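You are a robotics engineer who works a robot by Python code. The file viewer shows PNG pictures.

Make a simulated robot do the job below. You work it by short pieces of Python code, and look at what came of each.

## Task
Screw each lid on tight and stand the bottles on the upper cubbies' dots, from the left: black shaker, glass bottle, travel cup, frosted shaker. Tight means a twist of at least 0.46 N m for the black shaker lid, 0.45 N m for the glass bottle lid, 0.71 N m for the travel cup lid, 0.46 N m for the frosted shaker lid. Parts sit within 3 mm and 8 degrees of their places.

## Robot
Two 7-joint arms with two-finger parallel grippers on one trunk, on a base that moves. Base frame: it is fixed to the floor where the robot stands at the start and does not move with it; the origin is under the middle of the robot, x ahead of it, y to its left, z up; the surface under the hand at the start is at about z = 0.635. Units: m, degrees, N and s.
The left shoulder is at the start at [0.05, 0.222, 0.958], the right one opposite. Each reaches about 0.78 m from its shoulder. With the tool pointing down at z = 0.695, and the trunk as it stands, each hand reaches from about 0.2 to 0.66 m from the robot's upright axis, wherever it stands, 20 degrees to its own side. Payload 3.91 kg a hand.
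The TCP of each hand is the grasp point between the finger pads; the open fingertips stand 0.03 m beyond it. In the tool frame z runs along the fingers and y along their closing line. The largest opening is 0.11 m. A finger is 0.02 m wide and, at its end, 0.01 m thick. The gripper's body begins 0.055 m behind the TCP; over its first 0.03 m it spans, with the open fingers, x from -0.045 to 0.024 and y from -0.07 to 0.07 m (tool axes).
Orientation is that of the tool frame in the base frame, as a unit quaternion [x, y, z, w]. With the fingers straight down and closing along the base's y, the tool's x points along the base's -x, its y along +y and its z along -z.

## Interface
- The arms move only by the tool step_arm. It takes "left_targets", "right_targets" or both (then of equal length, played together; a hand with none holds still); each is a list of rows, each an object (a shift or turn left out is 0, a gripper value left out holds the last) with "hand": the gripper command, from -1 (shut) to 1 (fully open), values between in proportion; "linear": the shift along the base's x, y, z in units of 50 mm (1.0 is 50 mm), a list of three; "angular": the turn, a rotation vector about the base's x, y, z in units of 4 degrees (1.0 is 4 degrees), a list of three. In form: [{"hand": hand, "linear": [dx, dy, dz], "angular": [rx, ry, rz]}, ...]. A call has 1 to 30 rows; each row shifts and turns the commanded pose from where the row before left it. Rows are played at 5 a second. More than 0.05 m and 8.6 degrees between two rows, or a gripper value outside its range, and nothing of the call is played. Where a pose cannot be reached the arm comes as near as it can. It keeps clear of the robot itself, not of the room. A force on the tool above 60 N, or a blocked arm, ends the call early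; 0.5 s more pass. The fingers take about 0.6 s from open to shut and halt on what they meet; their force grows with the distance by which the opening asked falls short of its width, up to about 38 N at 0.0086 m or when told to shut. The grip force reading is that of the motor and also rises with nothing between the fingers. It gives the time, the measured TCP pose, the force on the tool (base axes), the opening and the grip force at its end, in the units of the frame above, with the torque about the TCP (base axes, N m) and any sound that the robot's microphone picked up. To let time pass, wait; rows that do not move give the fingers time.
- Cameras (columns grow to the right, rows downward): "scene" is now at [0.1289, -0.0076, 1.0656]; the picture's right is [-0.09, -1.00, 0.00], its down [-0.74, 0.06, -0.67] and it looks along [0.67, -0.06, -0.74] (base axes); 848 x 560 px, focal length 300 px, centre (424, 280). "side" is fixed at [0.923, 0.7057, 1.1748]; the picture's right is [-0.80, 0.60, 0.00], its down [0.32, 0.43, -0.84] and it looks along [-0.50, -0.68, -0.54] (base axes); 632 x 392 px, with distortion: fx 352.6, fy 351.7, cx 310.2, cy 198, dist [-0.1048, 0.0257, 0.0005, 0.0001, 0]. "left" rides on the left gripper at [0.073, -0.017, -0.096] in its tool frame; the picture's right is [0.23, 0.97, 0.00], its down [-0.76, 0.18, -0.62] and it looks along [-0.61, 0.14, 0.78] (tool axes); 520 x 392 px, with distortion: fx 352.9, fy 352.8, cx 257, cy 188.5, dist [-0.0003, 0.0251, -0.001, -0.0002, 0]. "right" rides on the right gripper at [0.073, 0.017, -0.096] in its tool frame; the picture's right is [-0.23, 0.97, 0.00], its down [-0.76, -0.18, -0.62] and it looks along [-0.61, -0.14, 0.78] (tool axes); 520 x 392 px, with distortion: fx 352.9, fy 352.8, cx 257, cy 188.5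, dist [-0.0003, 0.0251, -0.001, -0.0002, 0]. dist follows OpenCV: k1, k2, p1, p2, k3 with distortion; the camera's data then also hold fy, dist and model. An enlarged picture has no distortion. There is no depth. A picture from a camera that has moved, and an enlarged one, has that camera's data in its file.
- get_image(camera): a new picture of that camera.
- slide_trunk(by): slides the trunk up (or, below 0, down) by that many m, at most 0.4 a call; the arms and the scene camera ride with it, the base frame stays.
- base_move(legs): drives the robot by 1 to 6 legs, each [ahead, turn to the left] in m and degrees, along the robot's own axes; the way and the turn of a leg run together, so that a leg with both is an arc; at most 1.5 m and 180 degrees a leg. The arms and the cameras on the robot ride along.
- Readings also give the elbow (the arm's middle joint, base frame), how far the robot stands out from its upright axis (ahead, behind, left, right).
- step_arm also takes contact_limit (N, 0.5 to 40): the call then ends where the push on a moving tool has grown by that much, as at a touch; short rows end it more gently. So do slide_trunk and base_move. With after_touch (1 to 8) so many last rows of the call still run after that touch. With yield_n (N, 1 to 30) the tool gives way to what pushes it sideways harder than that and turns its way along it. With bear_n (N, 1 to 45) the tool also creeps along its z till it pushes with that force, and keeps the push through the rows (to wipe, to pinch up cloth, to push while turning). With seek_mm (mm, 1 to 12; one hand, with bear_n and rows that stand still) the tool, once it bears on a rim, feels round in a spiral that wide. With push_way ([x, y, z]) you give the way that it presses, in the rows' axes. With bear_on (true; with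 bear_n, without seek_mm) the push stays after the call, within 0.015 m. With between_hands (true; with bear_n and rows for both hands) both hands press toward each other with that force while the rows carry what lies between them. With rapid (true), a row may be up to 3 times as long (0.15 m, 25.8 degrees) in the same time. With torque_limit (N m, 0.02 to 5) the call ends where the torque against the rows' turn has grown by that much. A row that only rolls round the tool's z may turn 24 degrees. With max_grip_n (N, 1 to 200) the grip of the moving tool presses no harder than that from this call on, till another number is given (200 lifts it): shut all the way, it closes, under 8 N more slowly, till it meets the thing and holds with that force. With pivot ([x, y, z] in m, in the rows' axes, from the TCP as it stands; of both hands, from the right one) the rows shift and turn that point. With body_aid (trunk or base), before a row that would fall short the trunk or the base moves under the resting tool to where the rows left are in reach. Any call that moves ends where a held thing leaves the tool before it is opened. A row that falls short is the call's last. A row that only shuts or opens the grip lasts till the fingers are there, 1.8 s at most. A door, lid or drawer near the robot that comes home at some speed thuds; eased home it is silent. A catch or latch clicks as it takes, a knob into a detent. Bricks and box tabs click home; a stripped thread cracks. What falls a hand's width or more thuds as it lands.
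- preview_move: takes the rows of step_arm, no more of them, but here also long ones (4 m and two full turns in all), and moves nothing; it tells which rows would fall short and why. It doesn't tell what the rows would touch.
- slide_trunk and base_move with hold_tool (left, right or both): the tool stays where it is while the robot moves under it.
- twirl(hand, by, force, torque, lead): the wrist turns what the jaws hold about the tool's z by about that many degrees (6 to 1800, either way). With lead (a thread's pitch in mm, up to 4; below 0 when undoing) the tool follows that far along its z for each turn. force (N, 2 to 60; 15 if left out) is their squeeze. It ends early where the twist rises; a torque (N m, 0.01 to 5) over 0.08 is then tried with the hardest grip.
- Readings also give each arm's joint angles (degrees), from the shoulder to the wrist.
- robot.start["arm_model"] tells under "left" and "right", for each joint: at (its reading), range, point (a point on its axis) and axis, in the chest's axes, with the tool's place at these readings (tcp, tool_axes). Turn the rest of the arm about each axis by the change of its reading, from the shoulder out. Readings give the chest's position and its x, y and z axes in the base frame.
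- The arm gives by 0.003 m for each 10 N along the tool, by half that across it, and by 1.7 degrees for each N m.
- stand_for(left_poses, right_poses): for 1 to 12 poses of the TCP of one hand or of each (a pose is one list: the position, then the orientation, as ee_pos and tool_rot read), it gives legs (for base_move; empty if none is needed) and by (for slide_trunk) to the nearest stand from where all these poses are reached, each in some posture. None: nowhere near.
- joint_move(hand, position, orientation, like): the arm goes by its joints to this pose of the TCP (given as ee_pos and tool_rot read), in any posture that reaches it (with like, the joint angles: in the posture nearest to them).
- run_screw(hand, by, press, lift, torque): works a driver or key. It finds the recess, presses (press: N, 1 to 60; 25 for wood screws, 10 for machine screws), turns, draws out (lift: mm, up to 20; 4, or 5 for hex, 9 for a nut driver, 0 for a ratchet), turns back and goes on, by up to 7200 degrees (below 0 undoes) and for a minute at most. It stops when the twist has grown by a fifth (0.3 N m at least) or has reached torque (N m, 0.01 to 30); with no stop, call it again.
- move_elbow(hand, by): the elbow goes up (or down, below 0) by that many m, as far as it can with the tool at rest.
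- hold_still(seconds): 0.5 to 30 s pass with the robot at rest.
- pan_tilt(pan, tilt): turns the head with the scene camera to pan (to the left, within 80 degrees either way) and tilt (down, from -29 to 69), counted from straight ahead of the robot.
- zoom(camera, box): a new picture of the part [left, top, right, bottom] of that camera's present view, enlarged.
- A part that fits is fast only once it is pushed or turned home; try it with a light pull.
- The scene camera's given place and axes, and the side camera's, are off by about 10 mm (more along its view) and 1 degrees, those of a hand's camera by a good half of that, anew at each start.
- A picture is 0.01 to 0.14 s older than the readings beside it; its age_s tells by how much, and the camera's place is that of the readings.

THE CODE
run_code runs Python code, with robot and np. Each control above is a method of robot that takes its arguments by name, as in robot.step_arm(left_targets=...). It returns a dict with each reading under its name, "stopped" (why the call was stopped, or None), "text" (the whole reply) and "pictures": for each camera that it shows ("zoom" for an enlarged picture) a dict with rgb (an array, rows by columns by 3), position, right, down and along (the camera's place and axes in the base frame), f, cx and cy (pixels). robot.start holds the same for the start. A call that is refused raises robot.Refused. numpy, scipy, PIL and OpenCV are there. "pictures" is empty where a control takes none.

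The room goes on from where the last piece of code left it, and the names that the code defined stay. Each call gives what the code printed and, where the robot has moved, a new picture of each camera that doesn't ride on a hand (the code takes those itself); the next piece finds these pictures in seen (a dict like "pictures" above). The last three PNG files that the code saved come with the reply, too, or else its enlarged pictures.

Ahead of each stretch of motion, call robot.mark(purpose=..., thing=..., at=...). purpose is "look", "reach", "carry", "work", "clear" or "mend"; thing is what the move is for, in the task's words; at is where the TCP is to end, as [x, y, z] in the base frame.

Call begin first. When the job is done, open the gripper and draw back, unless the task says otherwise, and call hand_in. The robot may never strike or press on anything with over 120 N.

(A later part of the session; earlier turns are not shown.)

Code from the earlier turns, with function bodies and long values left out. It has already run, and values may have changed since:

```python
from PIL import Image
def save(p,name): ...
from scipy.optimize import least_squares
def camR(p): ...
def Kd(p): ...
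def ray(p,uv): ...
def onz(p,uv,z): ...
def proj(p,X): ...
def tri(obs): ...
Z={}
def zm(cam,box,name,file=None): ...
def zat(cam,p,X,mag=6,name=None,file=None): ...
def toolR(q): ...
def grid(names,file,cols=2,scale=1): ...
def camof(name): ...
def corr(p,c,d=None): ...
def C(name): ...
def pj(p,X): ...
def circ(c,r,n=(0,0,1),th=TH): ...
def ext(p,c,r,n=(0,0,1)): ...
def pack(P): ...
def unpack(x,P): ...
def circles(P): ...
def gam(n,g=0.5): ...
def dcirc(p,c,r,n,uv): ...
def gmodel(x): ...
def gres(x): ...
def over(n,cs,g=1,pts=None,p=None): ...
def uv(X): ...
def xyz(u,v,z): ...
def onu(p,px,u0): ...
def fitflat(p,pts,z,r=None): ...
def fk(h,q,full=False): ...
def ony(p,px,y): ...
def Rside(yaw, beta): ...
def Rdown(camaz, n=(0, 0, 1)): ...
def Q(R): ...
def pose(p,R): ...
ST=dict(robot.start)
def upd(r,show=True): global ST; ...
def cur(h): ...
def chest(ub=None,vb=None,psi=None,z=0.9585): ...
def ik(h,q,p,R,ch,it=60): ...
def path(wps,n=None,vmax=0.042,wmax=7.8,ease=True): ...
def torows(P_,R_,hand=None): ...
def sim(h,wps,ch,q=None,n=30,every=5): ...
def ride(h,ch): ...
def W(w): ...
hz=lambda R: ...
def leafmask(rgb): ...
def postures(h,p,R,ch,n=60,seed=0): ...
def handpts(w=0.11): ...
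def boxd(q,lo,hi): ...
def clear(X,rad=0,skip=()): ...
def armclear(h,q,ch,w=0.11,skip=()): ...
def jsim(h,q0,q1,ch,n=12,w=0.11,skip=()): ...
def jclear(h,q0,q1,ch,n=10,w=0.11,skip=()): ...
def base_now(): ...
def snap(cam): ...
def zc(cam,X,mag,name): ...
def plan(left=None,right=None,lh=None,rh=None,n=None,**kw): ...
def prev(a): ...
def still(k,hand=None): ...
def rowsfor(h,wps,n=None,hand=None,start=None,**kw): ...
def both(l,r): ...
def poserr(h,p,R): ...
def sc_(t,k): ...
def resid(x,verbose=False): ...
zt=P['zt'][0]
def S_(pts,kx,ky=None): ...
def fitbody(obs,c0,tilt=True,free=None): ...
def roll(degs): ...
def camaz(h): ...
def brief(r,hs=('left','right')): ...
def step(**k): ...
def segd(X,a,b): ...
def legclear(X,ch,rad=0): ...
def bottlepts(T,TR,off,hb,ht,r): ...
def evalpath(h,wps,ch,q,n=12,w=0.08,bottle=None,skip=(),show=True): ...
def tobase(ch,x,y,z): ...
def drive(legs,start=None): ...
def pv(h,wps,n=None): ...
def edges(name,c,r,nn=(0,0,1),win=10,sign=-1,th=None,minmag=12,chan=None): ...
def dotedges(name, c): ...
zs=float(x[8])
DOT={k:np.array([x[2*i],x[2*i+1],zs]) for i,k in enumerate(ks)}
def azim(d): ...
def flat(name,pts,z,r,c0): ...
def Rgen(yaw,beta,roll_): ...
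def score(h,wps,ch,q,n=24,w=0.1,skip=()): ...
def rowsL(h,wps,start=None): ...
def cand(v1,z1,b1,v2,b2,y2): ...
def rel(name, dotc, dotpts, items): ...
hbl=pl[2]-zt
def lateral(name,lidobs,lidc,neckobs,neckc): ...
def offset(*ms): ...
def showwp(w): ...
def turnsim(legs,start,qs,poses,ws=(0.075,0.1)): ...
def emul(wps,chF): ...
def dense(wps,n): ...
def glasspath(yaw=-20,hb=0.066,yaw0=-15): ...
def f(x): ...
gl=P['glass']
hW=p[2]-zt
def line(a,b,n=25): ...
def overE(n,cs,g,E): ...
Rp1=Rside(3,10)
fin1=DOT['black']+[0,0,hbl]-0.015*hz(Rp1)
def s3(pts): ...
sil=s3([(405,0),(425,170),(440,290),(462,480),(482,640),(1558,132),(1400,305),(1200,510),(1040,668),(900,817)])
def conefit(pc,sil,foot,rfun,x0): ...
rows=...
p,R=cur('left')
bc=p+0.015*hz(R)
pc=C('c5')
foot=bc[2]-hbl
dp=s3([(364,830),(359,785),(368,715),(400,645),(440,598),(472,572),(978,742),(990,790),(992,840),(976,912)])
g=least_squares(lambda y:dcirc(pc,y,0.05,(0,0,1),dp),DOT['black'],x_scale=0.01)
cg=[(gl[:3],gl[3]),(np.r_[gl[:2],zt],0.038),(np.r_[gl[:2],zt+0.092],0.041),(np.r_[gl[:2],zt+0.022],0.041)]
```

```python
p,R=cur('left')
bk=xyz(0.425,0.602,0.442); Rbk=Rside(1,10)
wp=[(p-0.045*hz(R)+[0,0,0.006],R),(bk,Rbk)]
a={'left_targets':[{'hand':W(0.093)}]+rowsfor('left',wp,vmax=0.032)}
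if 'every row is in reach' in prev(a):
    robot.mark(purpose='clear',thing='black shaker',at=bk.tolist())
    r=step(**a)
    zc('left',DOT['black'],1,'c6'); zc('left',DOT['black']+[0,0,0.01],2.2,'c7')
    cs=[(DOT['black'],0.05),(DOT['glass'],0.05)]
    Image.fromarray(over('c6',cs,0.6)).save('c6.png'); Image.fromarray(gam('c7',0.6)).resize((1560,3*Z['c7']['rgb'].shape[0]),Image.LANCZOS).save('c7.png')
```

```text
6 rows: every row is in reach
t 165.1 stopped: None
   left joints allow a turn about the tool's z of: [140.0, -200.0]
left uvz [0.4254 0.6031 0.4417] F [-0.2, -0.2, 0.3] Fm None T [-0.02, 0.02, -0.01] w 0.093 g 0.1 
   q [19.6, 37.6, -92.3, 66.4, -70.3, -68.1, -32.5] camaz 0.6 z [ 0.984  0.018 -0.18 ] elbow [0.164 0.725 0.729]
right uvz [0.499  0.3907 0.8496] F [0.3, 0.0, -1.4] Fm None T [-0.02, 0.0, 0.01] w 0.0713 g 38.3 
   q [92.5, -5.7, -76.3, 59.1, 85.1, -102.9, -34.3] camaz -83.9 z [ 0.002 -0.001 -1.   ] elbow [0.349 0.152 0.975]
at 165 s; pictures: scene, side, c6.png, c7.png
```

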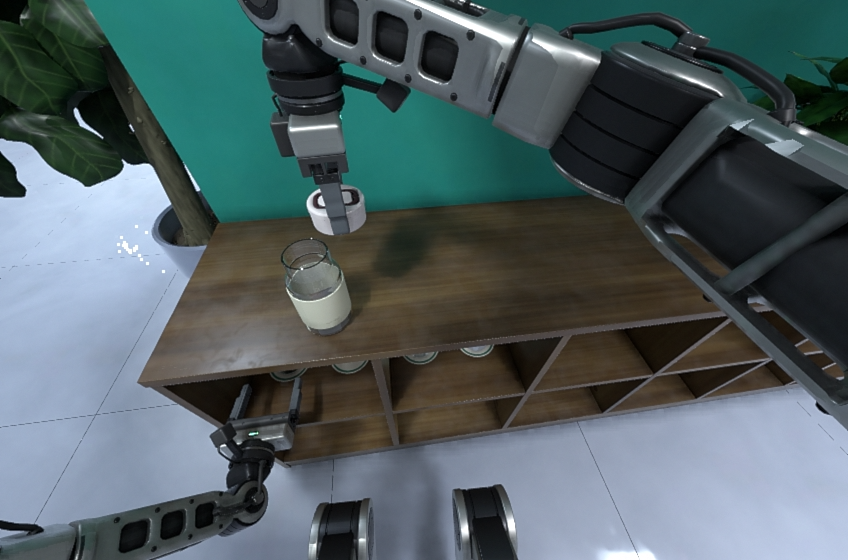

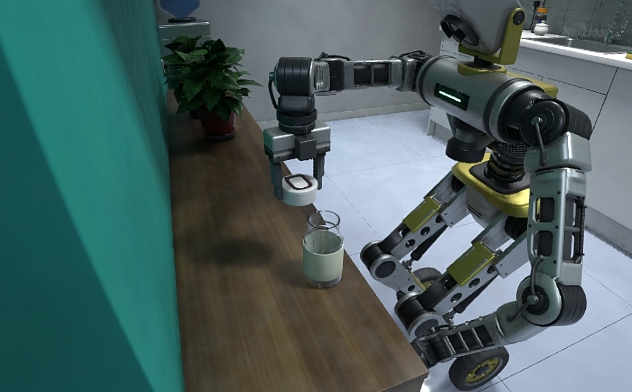

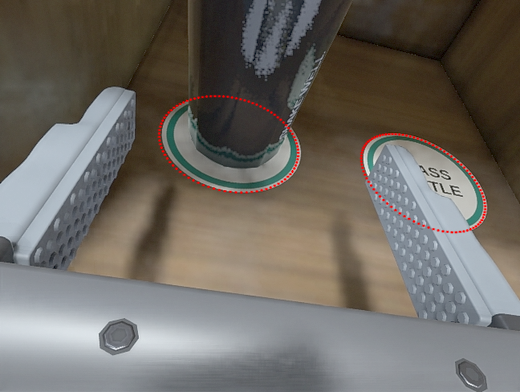

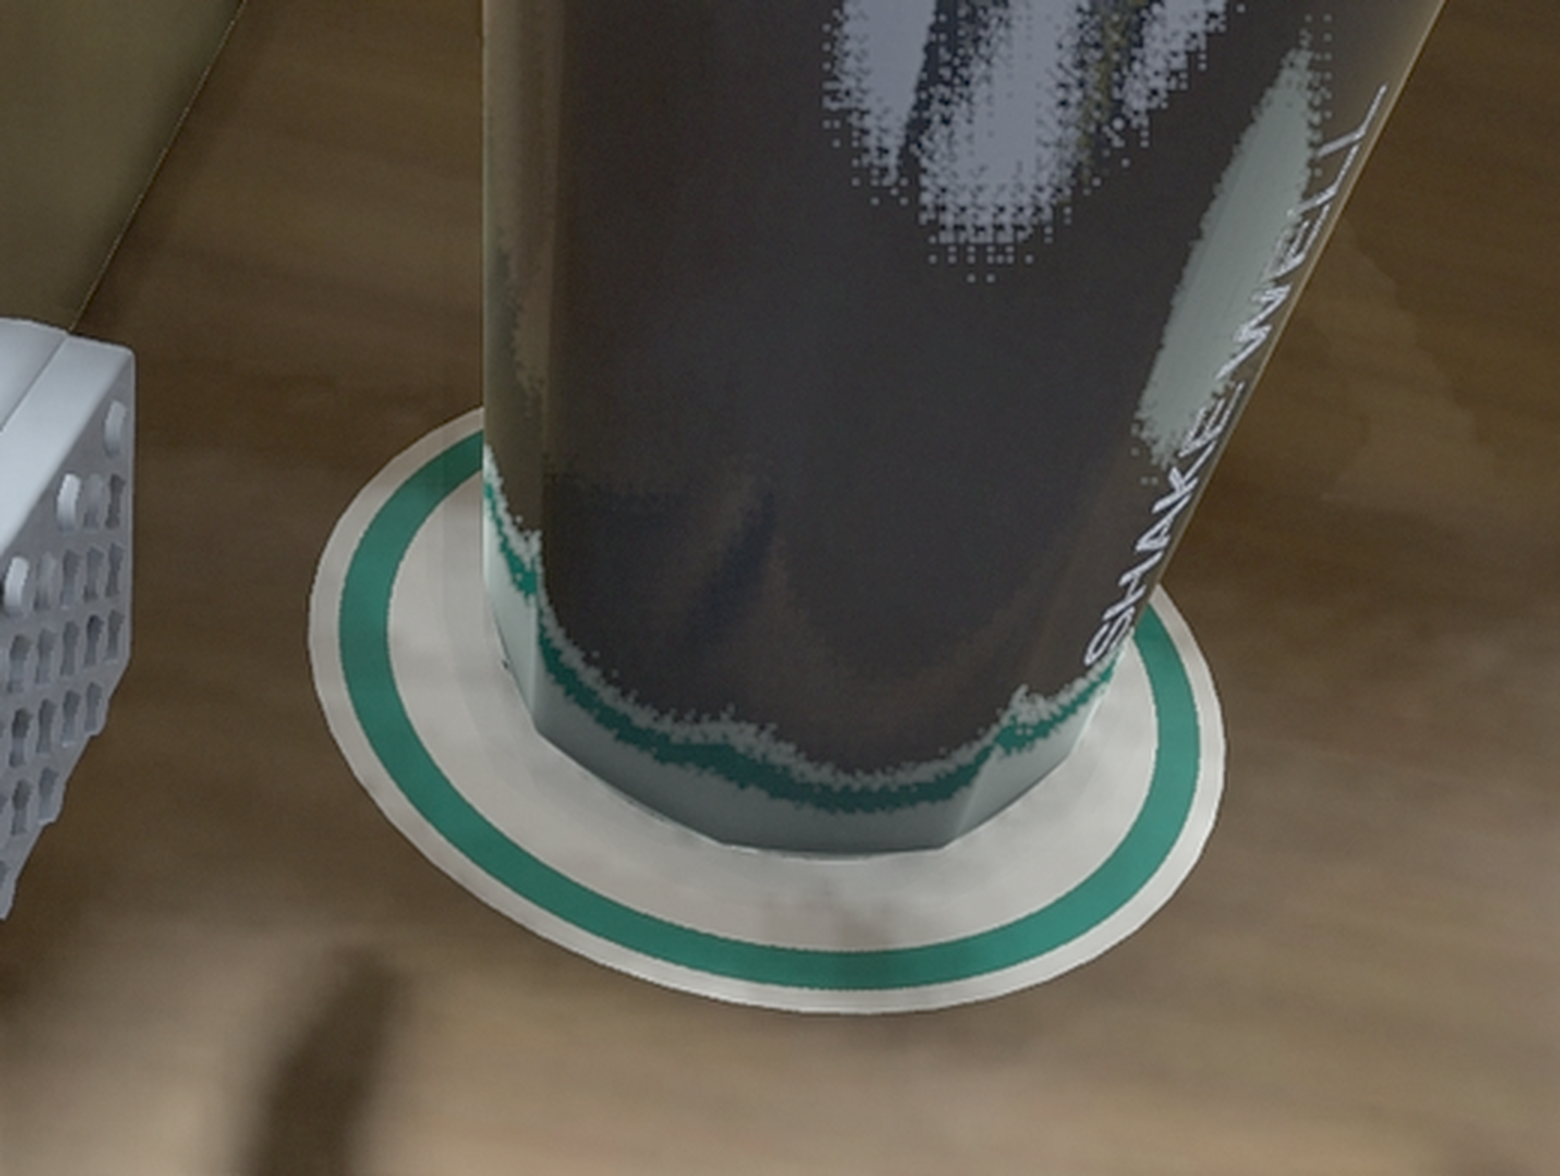

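```python
dp=s3([(480,408),(400,455),(335,530),(309,640),(340,750),(420,850),(540,935),(700,997),(850,1013),(1000,993),(1120,935),(1200,840),(1225,740),(1205,650),(1165,588)])
ft=s3([(492,620),(535,728),(722,843),(942,848),(1072,752)])
rel('c7',DOT['black'],dp,[(0.0,0.031,ft,True),(0.0,0.0315,ft,False)])
hbg=0.066; Rg0=Rside(-15,10); glc=np.r_[gl[:2],0]+xyz(0,0.0008,0); gg=glc+[0,0,zt+hbg]-0.015*hz(Rg0)
wpG=[(xyz(0.345,0.595,0.475),Rside(-4,10)),(xyz(0.318,0.565,0.59),Rside(-12,10)),(xyz(0.335,0.50,0.70),Rside(-15,10)),(gg-0.06*hz(Rg0)+[0,0,0.006],Rg0),(gg,Rg0)]
q=evalpath('left',[cur('left')]+wpG,chest(),ST['left_joint angles'],n=12,w=0.1,skip=('glass','W'))
hov=glc+[0,0,gl[2]+0.011+hW]; Rh=Rdown(48)
wpH=[(xyz(0.485,0.415,0.845),Rdown(340)),(hov,Rh)]
q=evalpath('right',[cur('right')]+wpH,chest(),ST['right_joint angles'],n=6,w=0.072,skip=('W',))
ll=rowsfor('left',wpG); rr=rowsfor('right',wpH,wmax=8.2); print(len(ll),len(rr))
```

```text
cam shift mm [ 0.2232  1.9121 -1.0864] 1.9
  h 0.0 offset mm [ 2.5 -0.9] r 0.0327 0.3
  h 0.0 offset mm [ 0.8 -0.8] r 0.0315 2.9
0 [0.425 0.603 0.442] [ 20.  38. -92.  66. -70. -68. -32.] 0.0 el [0.17 0.72 0.73] ('sideL', 0.021) ('sideL', 0.118) legs 0.037 None
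1 [0.407 0.602 0.445] [ 18.  39. -93.  69. -71. -70. -33.] 0.0 el [0.16 0.73 0.73] ('sideL', 0.024) ('sideL', 0.133) legs 0.035 None
2 [0.371 0.6   0.456] [ 16.  43. -95.  76. -74. -74. -35.] 0.0 el [0.14 0.75 0.74] ('sideL', 0.028) ('sideL', 0.163) legs 0.032 None
3 [0.339 0.592 0.486] [ 14.  49. -97.  88. -76. -76. -39.] 0.0 el [0.13 0.77 0.76] ('sideL', 0.039) ('top', 0.186) legs 0.032 None
4 [0.326 0.583 0.528] [ 15.  56. -98. 100. -78. -76. -45.] 0.0 el [0.13 0.79 0.78] ('sideL', 0.054) ('top', 0.194) legs 0.042 None
5 [0.319 0.571 0.571] [ 16.  62. -98. 111. -78. -75. -50.] 0.0 el [0.13 0.81 0.81] ('top', 0.046) ('top', 0.197) legs 0.055 None
6 [0.319 0.556 0.614] [ 18.  66. -98. 121. -77. -73. -57.] 0.0 el [0.13 0.82 0.83] ('top', 0.024) ('top', 0.196) legs 0.069 None
7 [0.322 0.536 0.655] [ 20.  68. -97. 131. -73. -72. -65.] 0.0 el [0.13 0.83 0.84] ('top', 0.023) ('top', 0.197) legs 0.062 None
8 [0.33  0.511 0.691] [ 22.  67. -95. 138. -67. -72. -74.] 0.0 el [0.14 0.82 0.83] ('top', 0.041) ('top', 0.198) legs 0.053 None
9 [0.357 0.481 0.707] [ 26.  61. -91. 139. -57. -72. -81.] 0.0 el [0.16 0.81 0.81] ('top', 0.054) ('top', 0.179) legs 0.036 None
10 [0.398 0.461 0.71 ] [ 32.  55. -88. 134. -49. -70. -85.] 0.0 el [0.18 0.79 0.8 ] ('top', 0.057) ('top', 0.145) legs 0.052 None
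11 [0.434 0.45  0.707] [ 35.  52. -85. 128. -43. -66. -85.] 0.0 el [0.2  0.78 0.8 ] ('top', 0.035) ('top', 0.113) legs 0.081 None
12 [0.452 0.447 0.704] [ 37.  50. -85. 125. -41. -64. -85.] 0.0 el [0.21 0.77 0.8 ] ('top', 0.031) ('top', 0.097) legs 0.097 None
0 [0.499 0.391 0.85 ] [  92.   -6.  -76.   59.   85. -103.  -34.] 0.0 el [0.35 0.15 0.98] ('glass', 0.036) ('glass', 0.195) legs 0.19 None
1 [0.497 0.395 0.849] [  93.   -6.  -76.   59.   85. -103.  -45.] 0.0 el [0.35 0.16 0.98] ('glass', 0.036) ('glass', 0.195) legs 0.189 None
2 [0.491 0.404 0.848] [  93.   -8.  -77.   59.   85. -102.  -69.] 0.0 el [0.35 0.16 0.98] ('glass', 0.034) ('glass', 0.192) legs 0.186 None
3 [0.485 0.416 0.845] [  93.   -9.  -77.   59.   86. -102.  -97.] 0.0 el [0.35 0.17 0.98] ('glass', 0.031) ('glass', 0.187) legs 0.183 None
4 [0.477 0.428 0.84 ] [  92.  -10.  -78.   59.   86. -101. -125.] 0.0 el [0.34 0.18 0.98] ('glass', 0.026) ('glass', 0.181) legs 0.181 None
5 [0.47  0.438 0.833] [  92.  -12.  -79.   59.   86. -100. -149.] 0.0 el [0.34 0.18 0.97] ('glass', 0.019) ('glass', 0.175) legs 0.178 None
6 [0.466 0.443 0.83 ] [  92.  -12.  -79.   59.   86. -100. -160.] 0.0 el [0.34 0.19 0.97] ('glass', 0.016) ('glass', 0.171) legs 0.177 None
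13 18
at 165 s; pictures: none, as the robot has not moved
```

```python
zc('scene',DOT['black']+xyz(-0.03,0,0),8,'c8'); zc('left',DOT['black']+xyz(-0.025,0,0.002),4.5,'c9')
Image.fromarray(gam('c8',0.55)).resize((1696,1120),Image.LANCZOS).save('c8.png'); Image.fromarray(gam('c9',0.7)).resize((1560,3*Z['c9']['rgb'].shape[0]),Image.LANCZOS).save('c9.png')
print(Z['c7']['rgb'].shape,Z['c8']['rgb'].shape,Z['c9']['rgb'].shape, uv(C('c7')['position']),uv(C('c5')['position']),uv(C('c8')['position']))
```

```text
(392, 520, 3) (560, 848, 3) (392, 520, 3) [0.35   0.6165 0.5257] [0.4535 0.6183 0.5027] [0.1502 0.3266 1.0626]
at 165 s; pictures: c8.png, c9.png
```

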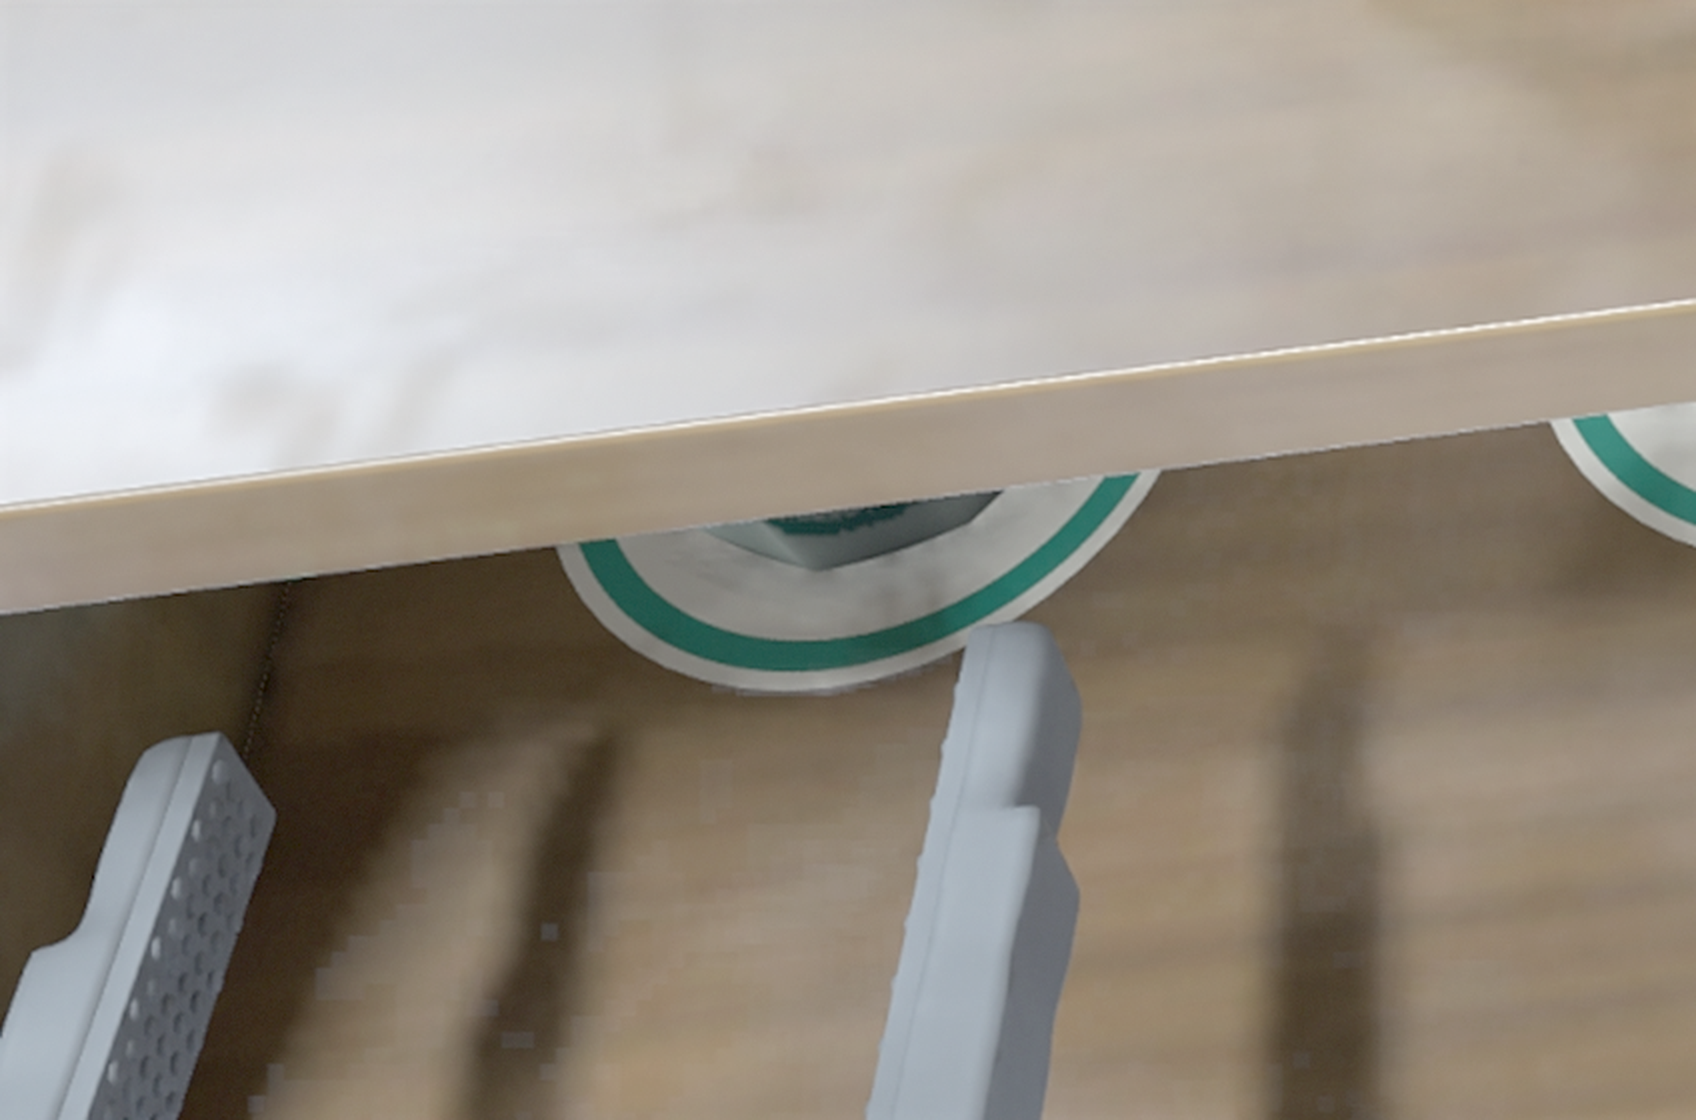

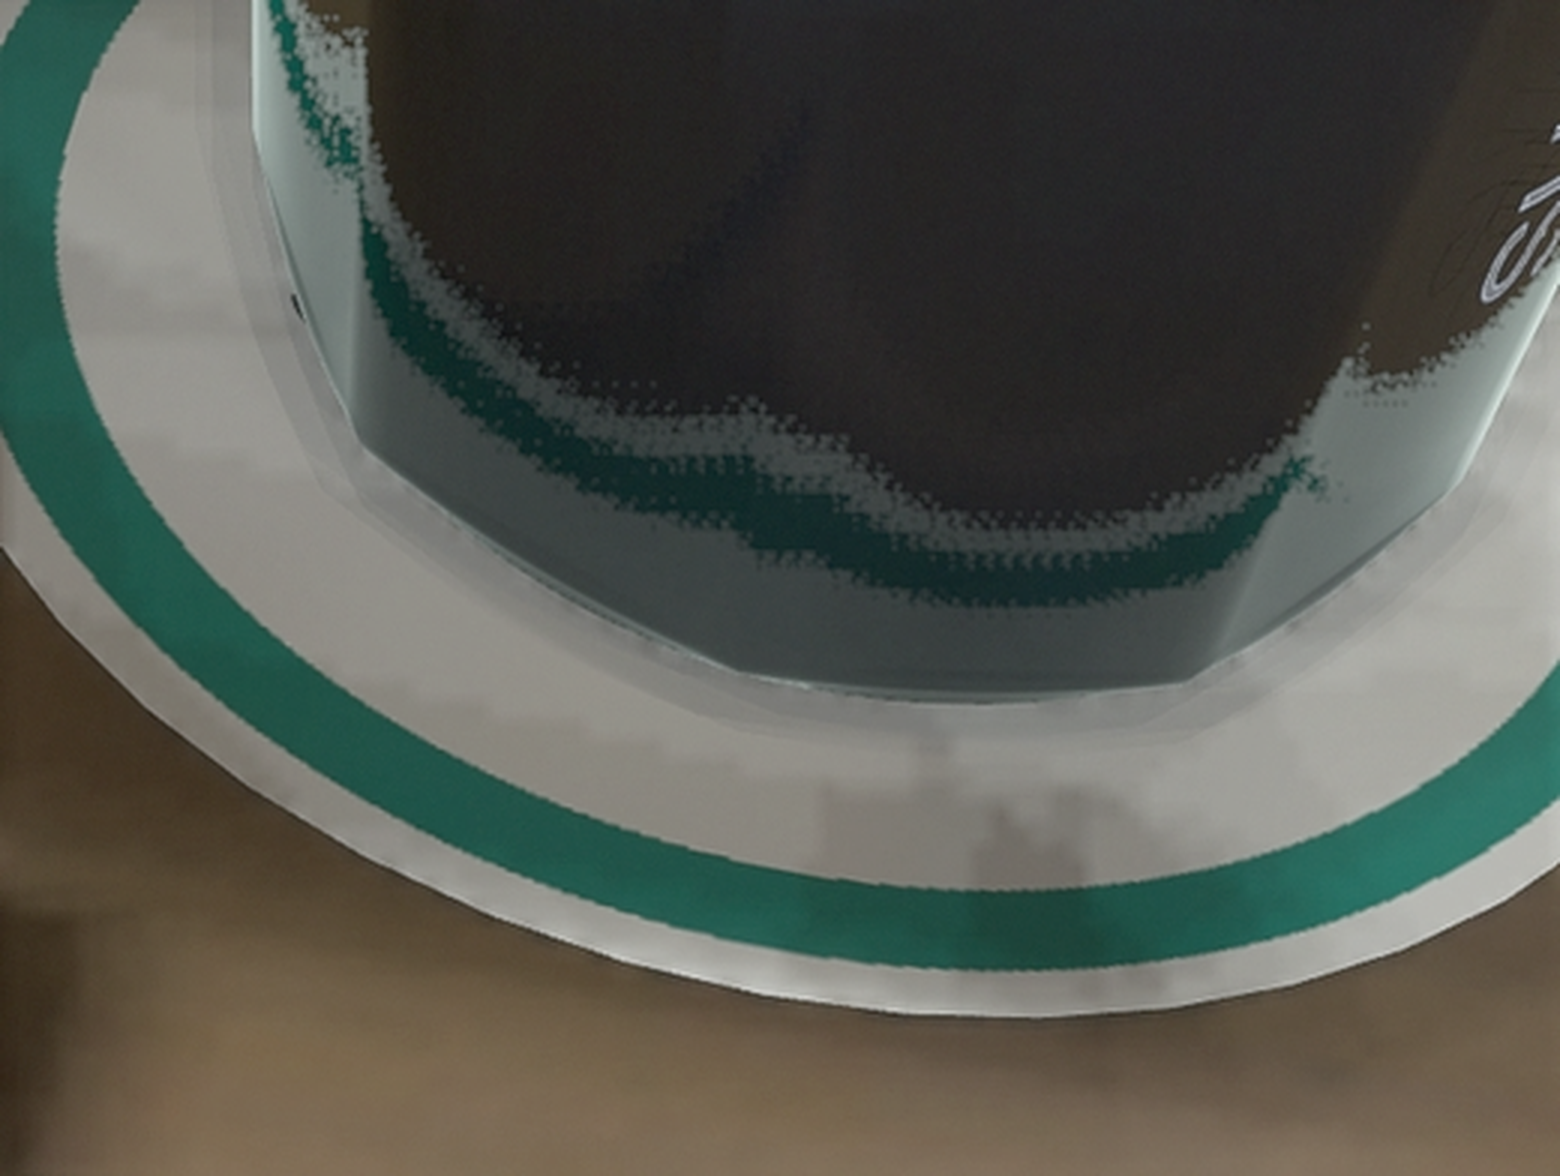

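```python
def anchor(name,dotc,pts,wz=100):
    p0=C(name)
    def cam(d): q=dict(p0); q['position']=p0['position']+d; return q
    s=least_squares(lambda d:np.r_[dcirc(cam(d),dotc,0.05,(0,0,1),pts),d*np.array([30,30,wz])],np.zeros(3),x_scale=0.01); print(name,'shift',uv(s.x)*1000,s.fun[:-3].round(1)); return cam(s.x)
def s2(pts): return [((x+0.5)/2-0.5,(y+0.5)/2-0.5) for x,y in pts]
ps_=anchor('c8',DOT['black'],s2([(556,546),(580,595),(630,645),(700,678),(800,692),(900,677),(960,655),(1040,608),(1100,555),(1140,507),(1161,470)]),wz=1000)
ph_=anchor('c7',DOT['black'],dp)
sh=ph_['position']-C('c7')['position']; p9=dict(C('c9')); p9['position']=p9['position']+sh
print(dcirc(p9,DOT['black'],0.05,(0,0,1),s3([(2,545),(150,710),(370,858),(620,962),(900,1012),(1040,1016),(1300,982),(1500,900)])).round(1))
v9=s3([(256,135),(360,442),(738,672),(1192,680),(1452,490)]); v8=s2([(815,570),(968,524)])
for a_,b_ in zip(v9[2:4],v8):
    X,e=tri([(p9,a_),(ps_,b_)]); print(uv(X-DOT['black'])*1000,np.round(e,4))
for N in (10,):
  for hfix in (None,0.0,0.001,0.002):
    def f(x):
        h_=x[4] if hfix is None else hfix
        th=x[3]+np.arange(5)*2*np.pi/N; X=DOT['black']+np.array([xyz(x[0]+x[2]*np.cos(t),x[1]+x[2]*np.sin(t),h_) for t in th])
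        return np.r_[(pj(p9,X)-np.array(v9)).ravel()/p9['f']*240,(pj(ps_,X[2:4])-np.array(v8)).ravel()/ps_['f']*850]
    s=least_squares(f,[0,0,0.032,np.radians(100),0.001],x_scale=[.01,.01,.01,.3,.01]); print(N,hfix,'off mm',(s.x[:2]*1000).round(1),'r',s.x[2].round(4),'h',s.x[4].round(4),'res mm',s.fun.round(1))
```

```text
c8 shift [0.8432 0.6796 0.1312] [ 0.6  0.1 -0.8 -1.4 -0.3  0.9  1.3  1.1  0.3 -0.3 -1.9]
c7 shift [ 0.2234  1.9123 -1.0866] [ 0.4 -0.1 -0.5 -0.5 -0.1 -0.2  0.4  1.4  0.7  0.1 -1.1 -1.9  0.2  1.4  0.7]
[-1.5 -0.3  0.3  1.9  1.4  1.3  1.6  0.7]
[-32.3454   3.821    3.0832] [0.0007 0.0007]
[-28.112  -18.3022   3.9917] [0.0005 0.0005]
10 None off mm [ 2.4 -0.9] r 0.0348 h 0.0039 res mm [-1.3  0.7  0.6 -0.3  0.3 -1.4 -0.8 -0.5  0.9  1.   0.8 -0.1 -0.4  0.5]
10 0.0 off mm [ 5.9 -1. ] r 0.0354 h 0.001 res mm [-1.5  0.9 -0.2 -0.1 -0.9 -0.9 -1.9  0.3  0.2  2.2  1.9 -1.2  1.  -0.1]
10 0.001 off mm [ 5. -1.] r 0.0352 h 0.001 res mm [-1.4  0.9  0.  -0.1 -0.6 -1.  -1.6  0.1  0.4  1.9  1.6 -1.   0.7  0. ]
10 0.002 off mm [ 4.1 -1. ] r 0.0351 h 0.001 res mm [-1.4  0.8  0.2 -0.2 -0.3 -1.1 -1.3 -0.1  0.5  1.6  1.3 -0.7  0.3  0.2]
at 165 s; pictures: none, as the robot has not moved
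```

```python
for N in (8,9):
  for hfix in (None,0.002,0.003):
    def f(x):
        h_=x[4] if hfix is None else hfix
        th=x[3]+np.arange(5)*2*np.pi/N; X=DOT['black']+np.array([xyz(x[0]+x[2]*np.cos(t),x[1]+x[2]*np.sin(t),h_) for t in th])
        return np.r_[(pj(p9,X)-np.array(v9)).ravel()/p9['f']*240,(pj(ps_,X[2:4])-np.array(v8)).ravel()/ps_['f']*850]
    s=least_squares(f,[0,0,0.032,np.radians(100),0.001],x_scale=[.01,.01,.01,.3,.01]); print(N,hfix,'off mm',(s.x[:2]*1000).round(1),'r',s.x[2].round(4),'h',s.x[4].round(4),'res mm',s.fun.round(1))
```

```text
8 None off mm [-2.9  0.1] r 0.0305 h 0.0024 res mm [ 2.3 -0.8 -0.8 -0.5 -0.8  0.4 -0.3 -0.  -1.5 -2.   0.4  1.9  1.3  0.1]
8 0.002 off mm [-2.5  0.1] r 0.0306 h 0.001 res mm [ 2.2 -0.8 -0.9 -0.4 -0.9  0.4 -0.4  0.1 -1.5 -1.9  0.5  1.8  1.4  0. ]
8 0.003 off mm [-3.4  0.1] r 0.0305 h 0.001 res mm [ 2.3 -0.8 -0.7 -0.5 -0.6  0.3 -0.1 -0.2 -1.4 -2.2  0.2  2.1  1.1  0.2]
9 None off mm [-0.2 -0.4] r 0.0326 h 0.0032 res mm [ 0.1 -0.  -0.1 -0.3 -0.2 -0.6 -0.6 -0.3 -0.  -0.3  0.6  0.8  0.4  0.4]
9 0.002 off mm [ 0.9 -0.5] r 0.0328 h 0.001 res mm [ 0.1  0.  -0.3 -0.3 -0.6 -0.5 -0.9 -0.  -0.2  0.   1.   0.4  0.8  0.2]
9 0.003 off mm [ 0.  -0.4] r 0.0326 h 0.001 res mm [ 0.1 -0.  -0.1 -0.3 -0.3 -0.6 -0.6 -0.2 -0.1 -0.3  0.7  0.7  0.5  0.3]
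at 165 s; pictures: none, as the robot has not moved
```

```python
ll=rowsfor('left',wpG,n=17,hand=(W(0.093),W(0.103)))+[{'hand':-1}]
rr=rowsfor('right',wpH,n=18,wmax=8.2)
a=both(ll,rr)
if 'every row is in reach' in prev(a):
    robot.mark(purpose='reach',thing='glass bottle',at=gg.tolist())
    r=step(**a); print(poserr('left',gg,Rg0),poserr('right',hov,Rh),base_now())
    zc('scene',gl[:3]+[0,0,0.01],6,'g3'); zc('side',gl[:3]+[0,0,0.005],6,'g4')
    Image.fromarray(gam('g3',0.8)).resize((1696,1120),Image.LANCZOS).save('g3.png')
    Image.fromarray(gam('g4',0.8)).resize((1896,3*Z['g4']['rgb'].shape[0]),Image.LANCZOS).save('g4.png')
```

```text
18 rows: every row is in reach
t 169.2 stopped: None
   left joints allow a turn about the tool's z of: [120.0, -320.0]
   right joints allow a turn about the tool's z of: [330.0, -10.0]
left uvz [0.4514 0.4478 0.706 ] F [-0.5, 0.7, 0.1] Fm None T [0.01, -0.04, 0.02] w 0.081 g 38.2 
   q [37.6, 50.1, -85.3, 124.8, -41.7, -64.1, -83.9] camaz -13.9 z [ 0.95  -0.259 -0.175] elbow [0.21  0.77  0.801]
right uvz [0.4664 0.4424 0.8302] F [-0.4, 1.0, 0.0] Fm None T [-0.01, 0.0, -0.01] w 0.0713 g 37.7 
   q [91.0, -12.1, -78.7, 59.7, 85.0, -99.8, -159.5] camaz 48.1 z [ 0.003  0.002 -1.   ] elbow [0.344 0.184 0.972]
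(array([-0.4,  0.8,  1.9]), array([-0.15,  0.19, -0.21])) (array([ 0.1, -0.7,  0.3]), array([ 0.06, -0.22,  0.12])) (array([0.0133, 0.3429, 0.9635]), np.float64(-2.85))
at 169 s; pictures: scene, side, g3.png, g4.png
```

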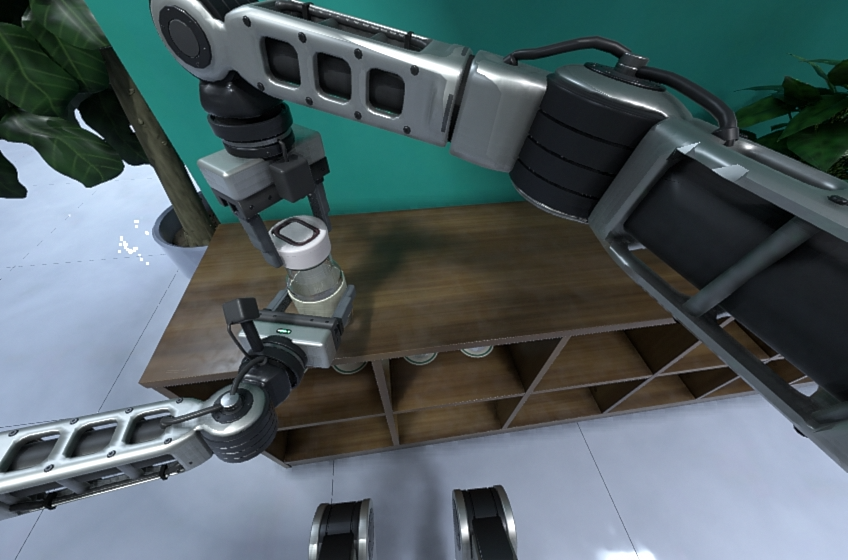

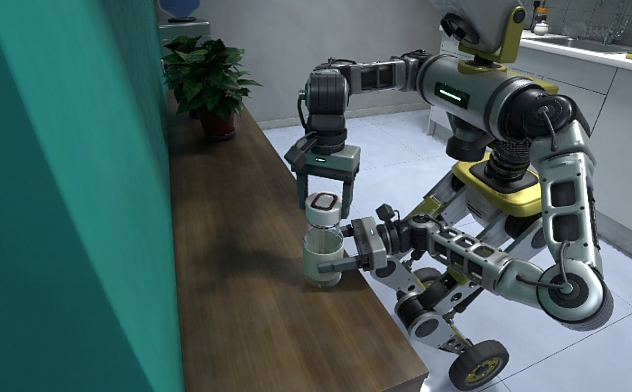

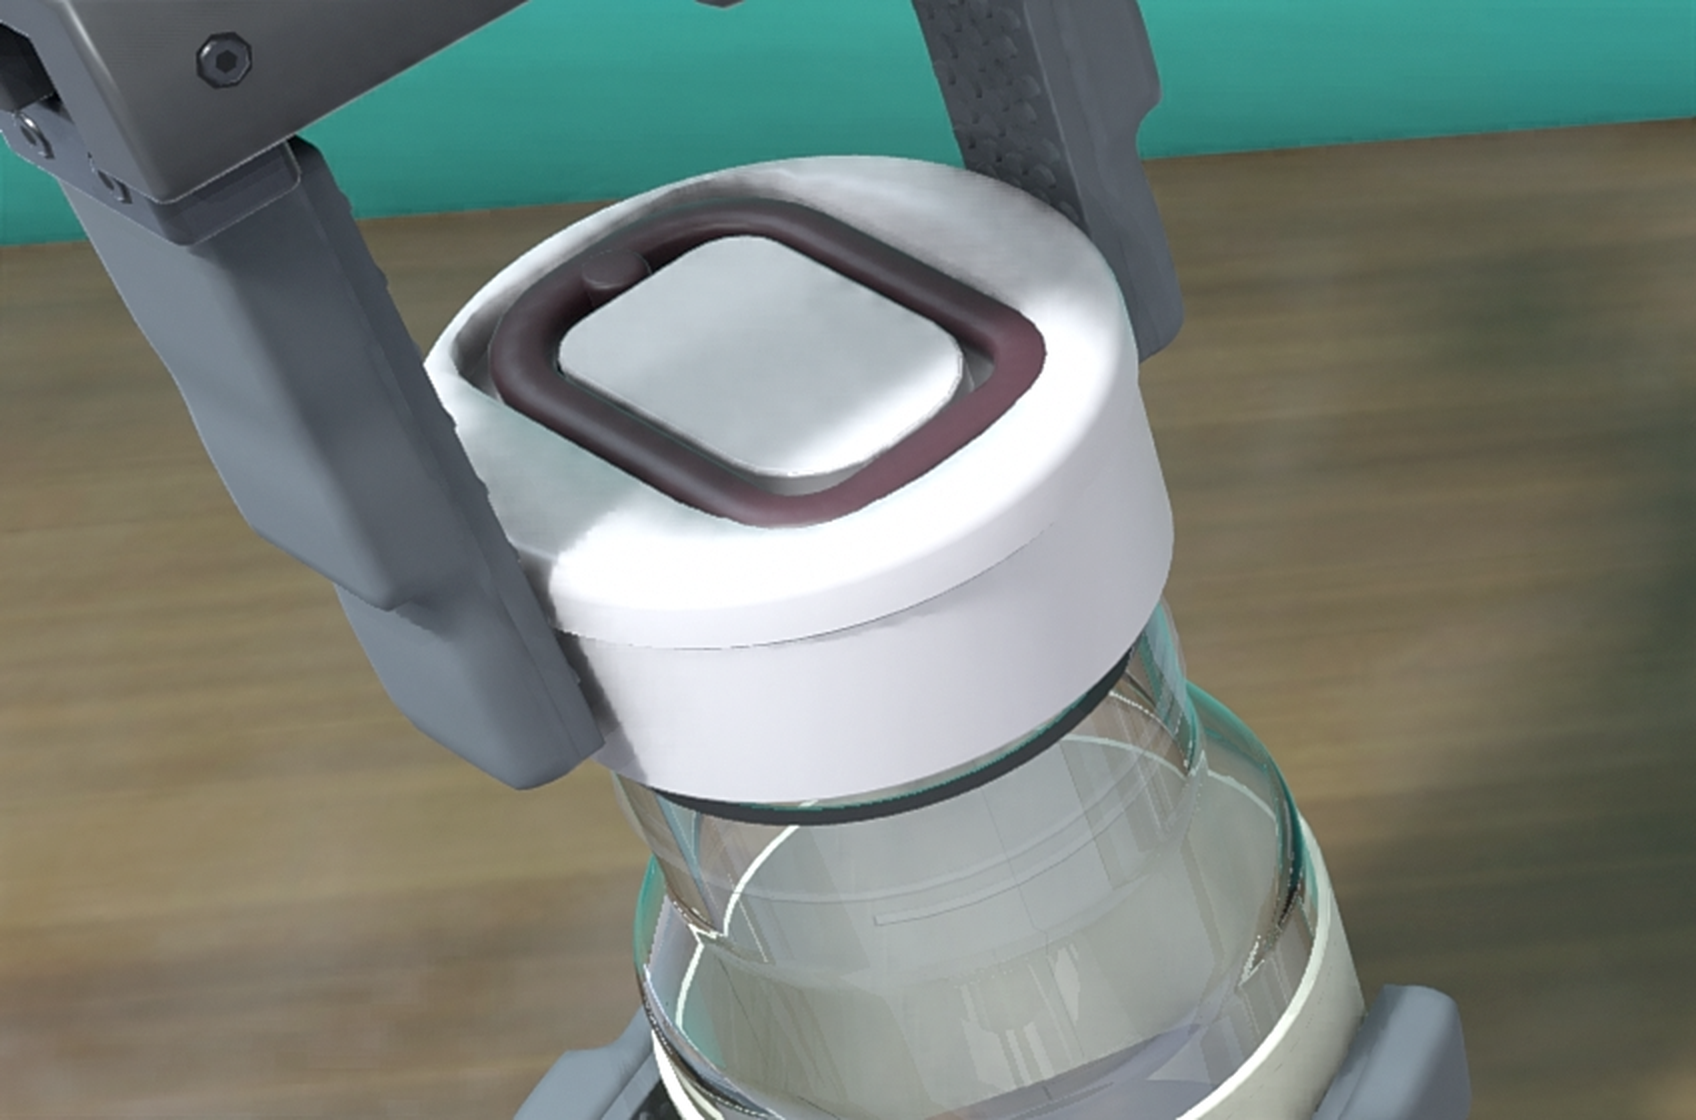

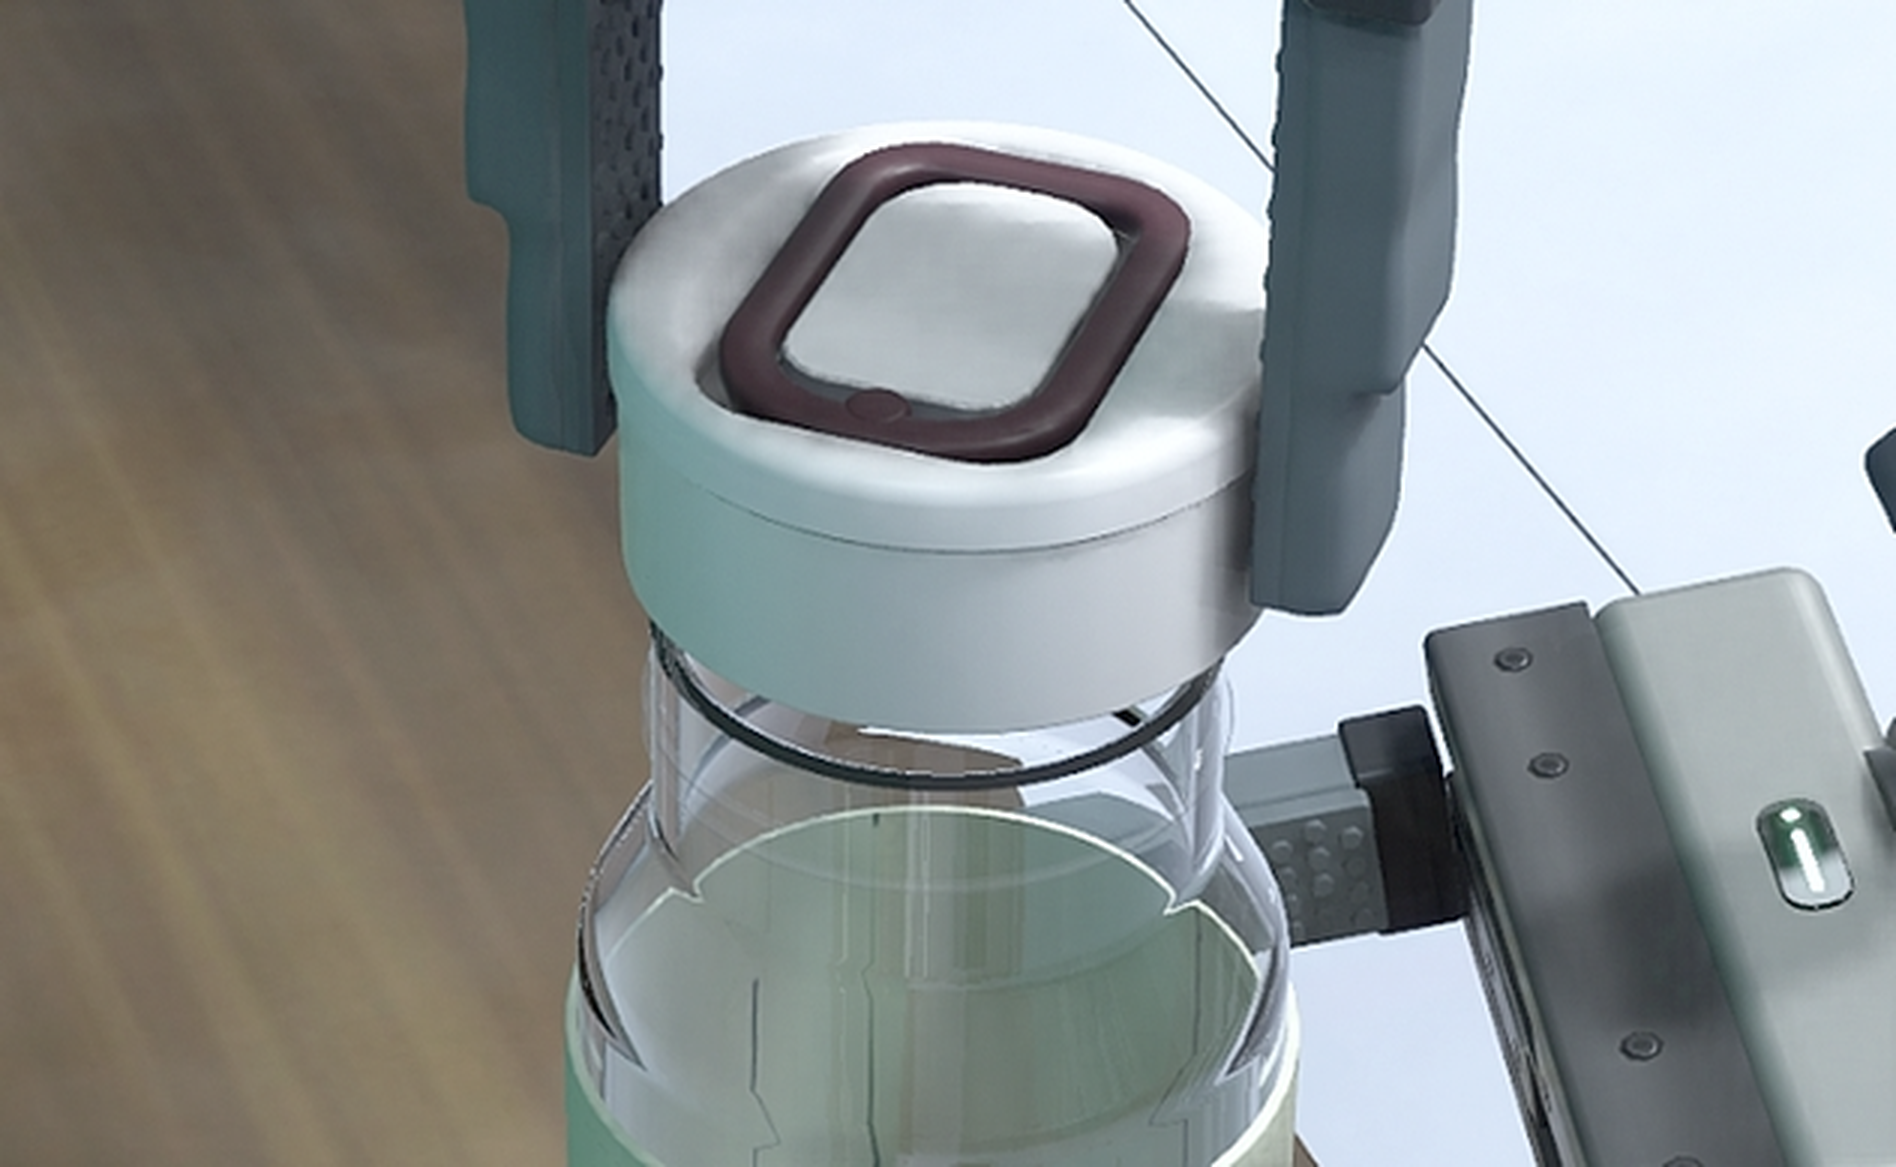

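```python
lb3=s2([(615,770),(660,790),(720,802),(800,803),(880,791),(960,765),(1040,724),(1110,666),(1155,603),(1173,545)])
rm3=s2([(660,800),(720,819),(800,826),(880,817),(960,792),(1040,752),(1095,708),(1128,665)])
ls3=s2([(570,635),(640,647),(720,649),(800,640),(880,617),(960,584),(1020,547)])
lb4=s3([(626,565),(650,617),(700,665),(780,707),(870,729),(960,733),(1050,724),(1140,698),(1210,661),(1255,615)])
rm4=s3([(652,635),(672,680),(720,726),(800,768),(880,786),(960,790),(1050,781),(1130,751),(1190,705),(1220,660)])
ls4=s3([(700,487),(780,525),(860,545),(950,552),(1050,545),(1140,523),(1220,490)])
pR,RR=cur('right'); lidc=pR-[0,0,hW]; neck=glc+[0,0,gl[2]]
def fr(obs,c0,r0):
    s=least_squares(lambda x:np.concatenate([dcirc(C(n),x[:3],x[3],(0,0,1),pts) for n,pts in obs]),[*c0,r0],x_scale=0.01); print(uv(s.x[:3]),'r',s.x[3].round(4),np.abs(s.fun).max().round(1)); return s.x
L=fr([('g3',lb3),('g4',lb4)],lidc,0.0353); N_=fr([('g3',rm3),('g4',rm4)],neck,0.031); S1=fr([('g3',ls3),('g4',ls4)],lidc+[0,0,0.022],0.036)
print('lid-neck',uv(L[:3]-N_[:3])*1000,'seam-bottom',uv(S1[:3]-L[:3])*1000,'lid-TCP',uv(L[:3]-pR)*1000)
m1=lateral('g3',[(0,0.0353,lb3)],lidc,[(0,0.0309,rm3)],neck); m2=lateral('g4',[(0,0.0353,lb4)],lidc,[(0,0.0309,rm4)],neck); dd=offset(m1,m2)
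```

```text
[0.4646 0.4414 0.7941] r 0.0347 4.5
[0.4661 0.4421 0.7853] r 0.0311 4.5
[0.4645 0.4411 0.8189] r 0.0379 2.6
lid-neck [-1.5719 -0.7041  8.7467] seam-bottom [-0.0612 -0.2873 24.8886] lid-TCP [ -1.8438  -1.0207 -36.1448]
   [-0.3 -4.8 -0.9] 1.3
   [0.1 0.4 0.6] 0.6
   [-0.  -0.9 -1.1] 1.1
   [-1.2  1.5 -0.4] 0.7
lid-neck mm [-1.1402 -0.7161]
at 169 s; pictures: none, as the robot has not moved
```

```python
robot.mark(purpose='carry',thing='glass bottle lid',at=(hov+xyz(0.0012,0.0007,-0.024)).tolist())
rows=[{'linear':list(xyz(0.0012,0.0007,-0.005)/0.05)}]+[{'linear':[0,0,-0.1]}]*6
z0=cur('right')[0][2]
r=step(right_targets=rows,contact_limit=7); print('sunk',z0-cur('right')[0][2],'lid bottom below rim',gl[2]-(cur('right')[0][2]-hW))
zc('scene',gl[:3],5,'g5'); zc('side',gl[:3],5,'g6'); grid([gam('g5',0.8),gam('g6',0.8)],'g56.png',cols=2)
```

```text
t 171.3 stopped: stopped in row 7 (right hand): the force on the tool changed by as much as was asked; the commanded pose now lies on the row's line, as far along as the tool got
   right joints allow a turn about the tool's z of: [340.0, -10.0]
   stopped in row 7 (right hand): the force on the tool changed by as much as was asked; the commanded pose now lies on the row's line, as far along as the tool got
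left uvz [0.4514 0.4476 0.706 ] F [-0.5, 0.1, 0.1] Fm None T [0.01, -0.1, 0.0] w 0.081 g 37.6 
   q [37.6, 50.1, -85.3, 124.8, -41.9, -64.0, -83.8] camaz -14.5 z [ 0.95  -0.262 -0.17 ] elbow [0.21  0.77  0.801]
right uvz [0.47   0.4436 0.802 ] F [0.9, 0.4, 1.4] Fm None T [-0.03, 0.03, 0.0] w 0.0713 g 38.2 
   q [88.0, -11.9, -80.3, 59.9, 83.0, -97.6, -159.6] camaz 47.9 z [ 0.002  0.001 -1.   ] elbow [0.342 0.185 0.957]
sunk 0.028200000000000003 lid bottom below rim 0.01688098152652373
at 171 s; pictures: scene, side, g56.png
```

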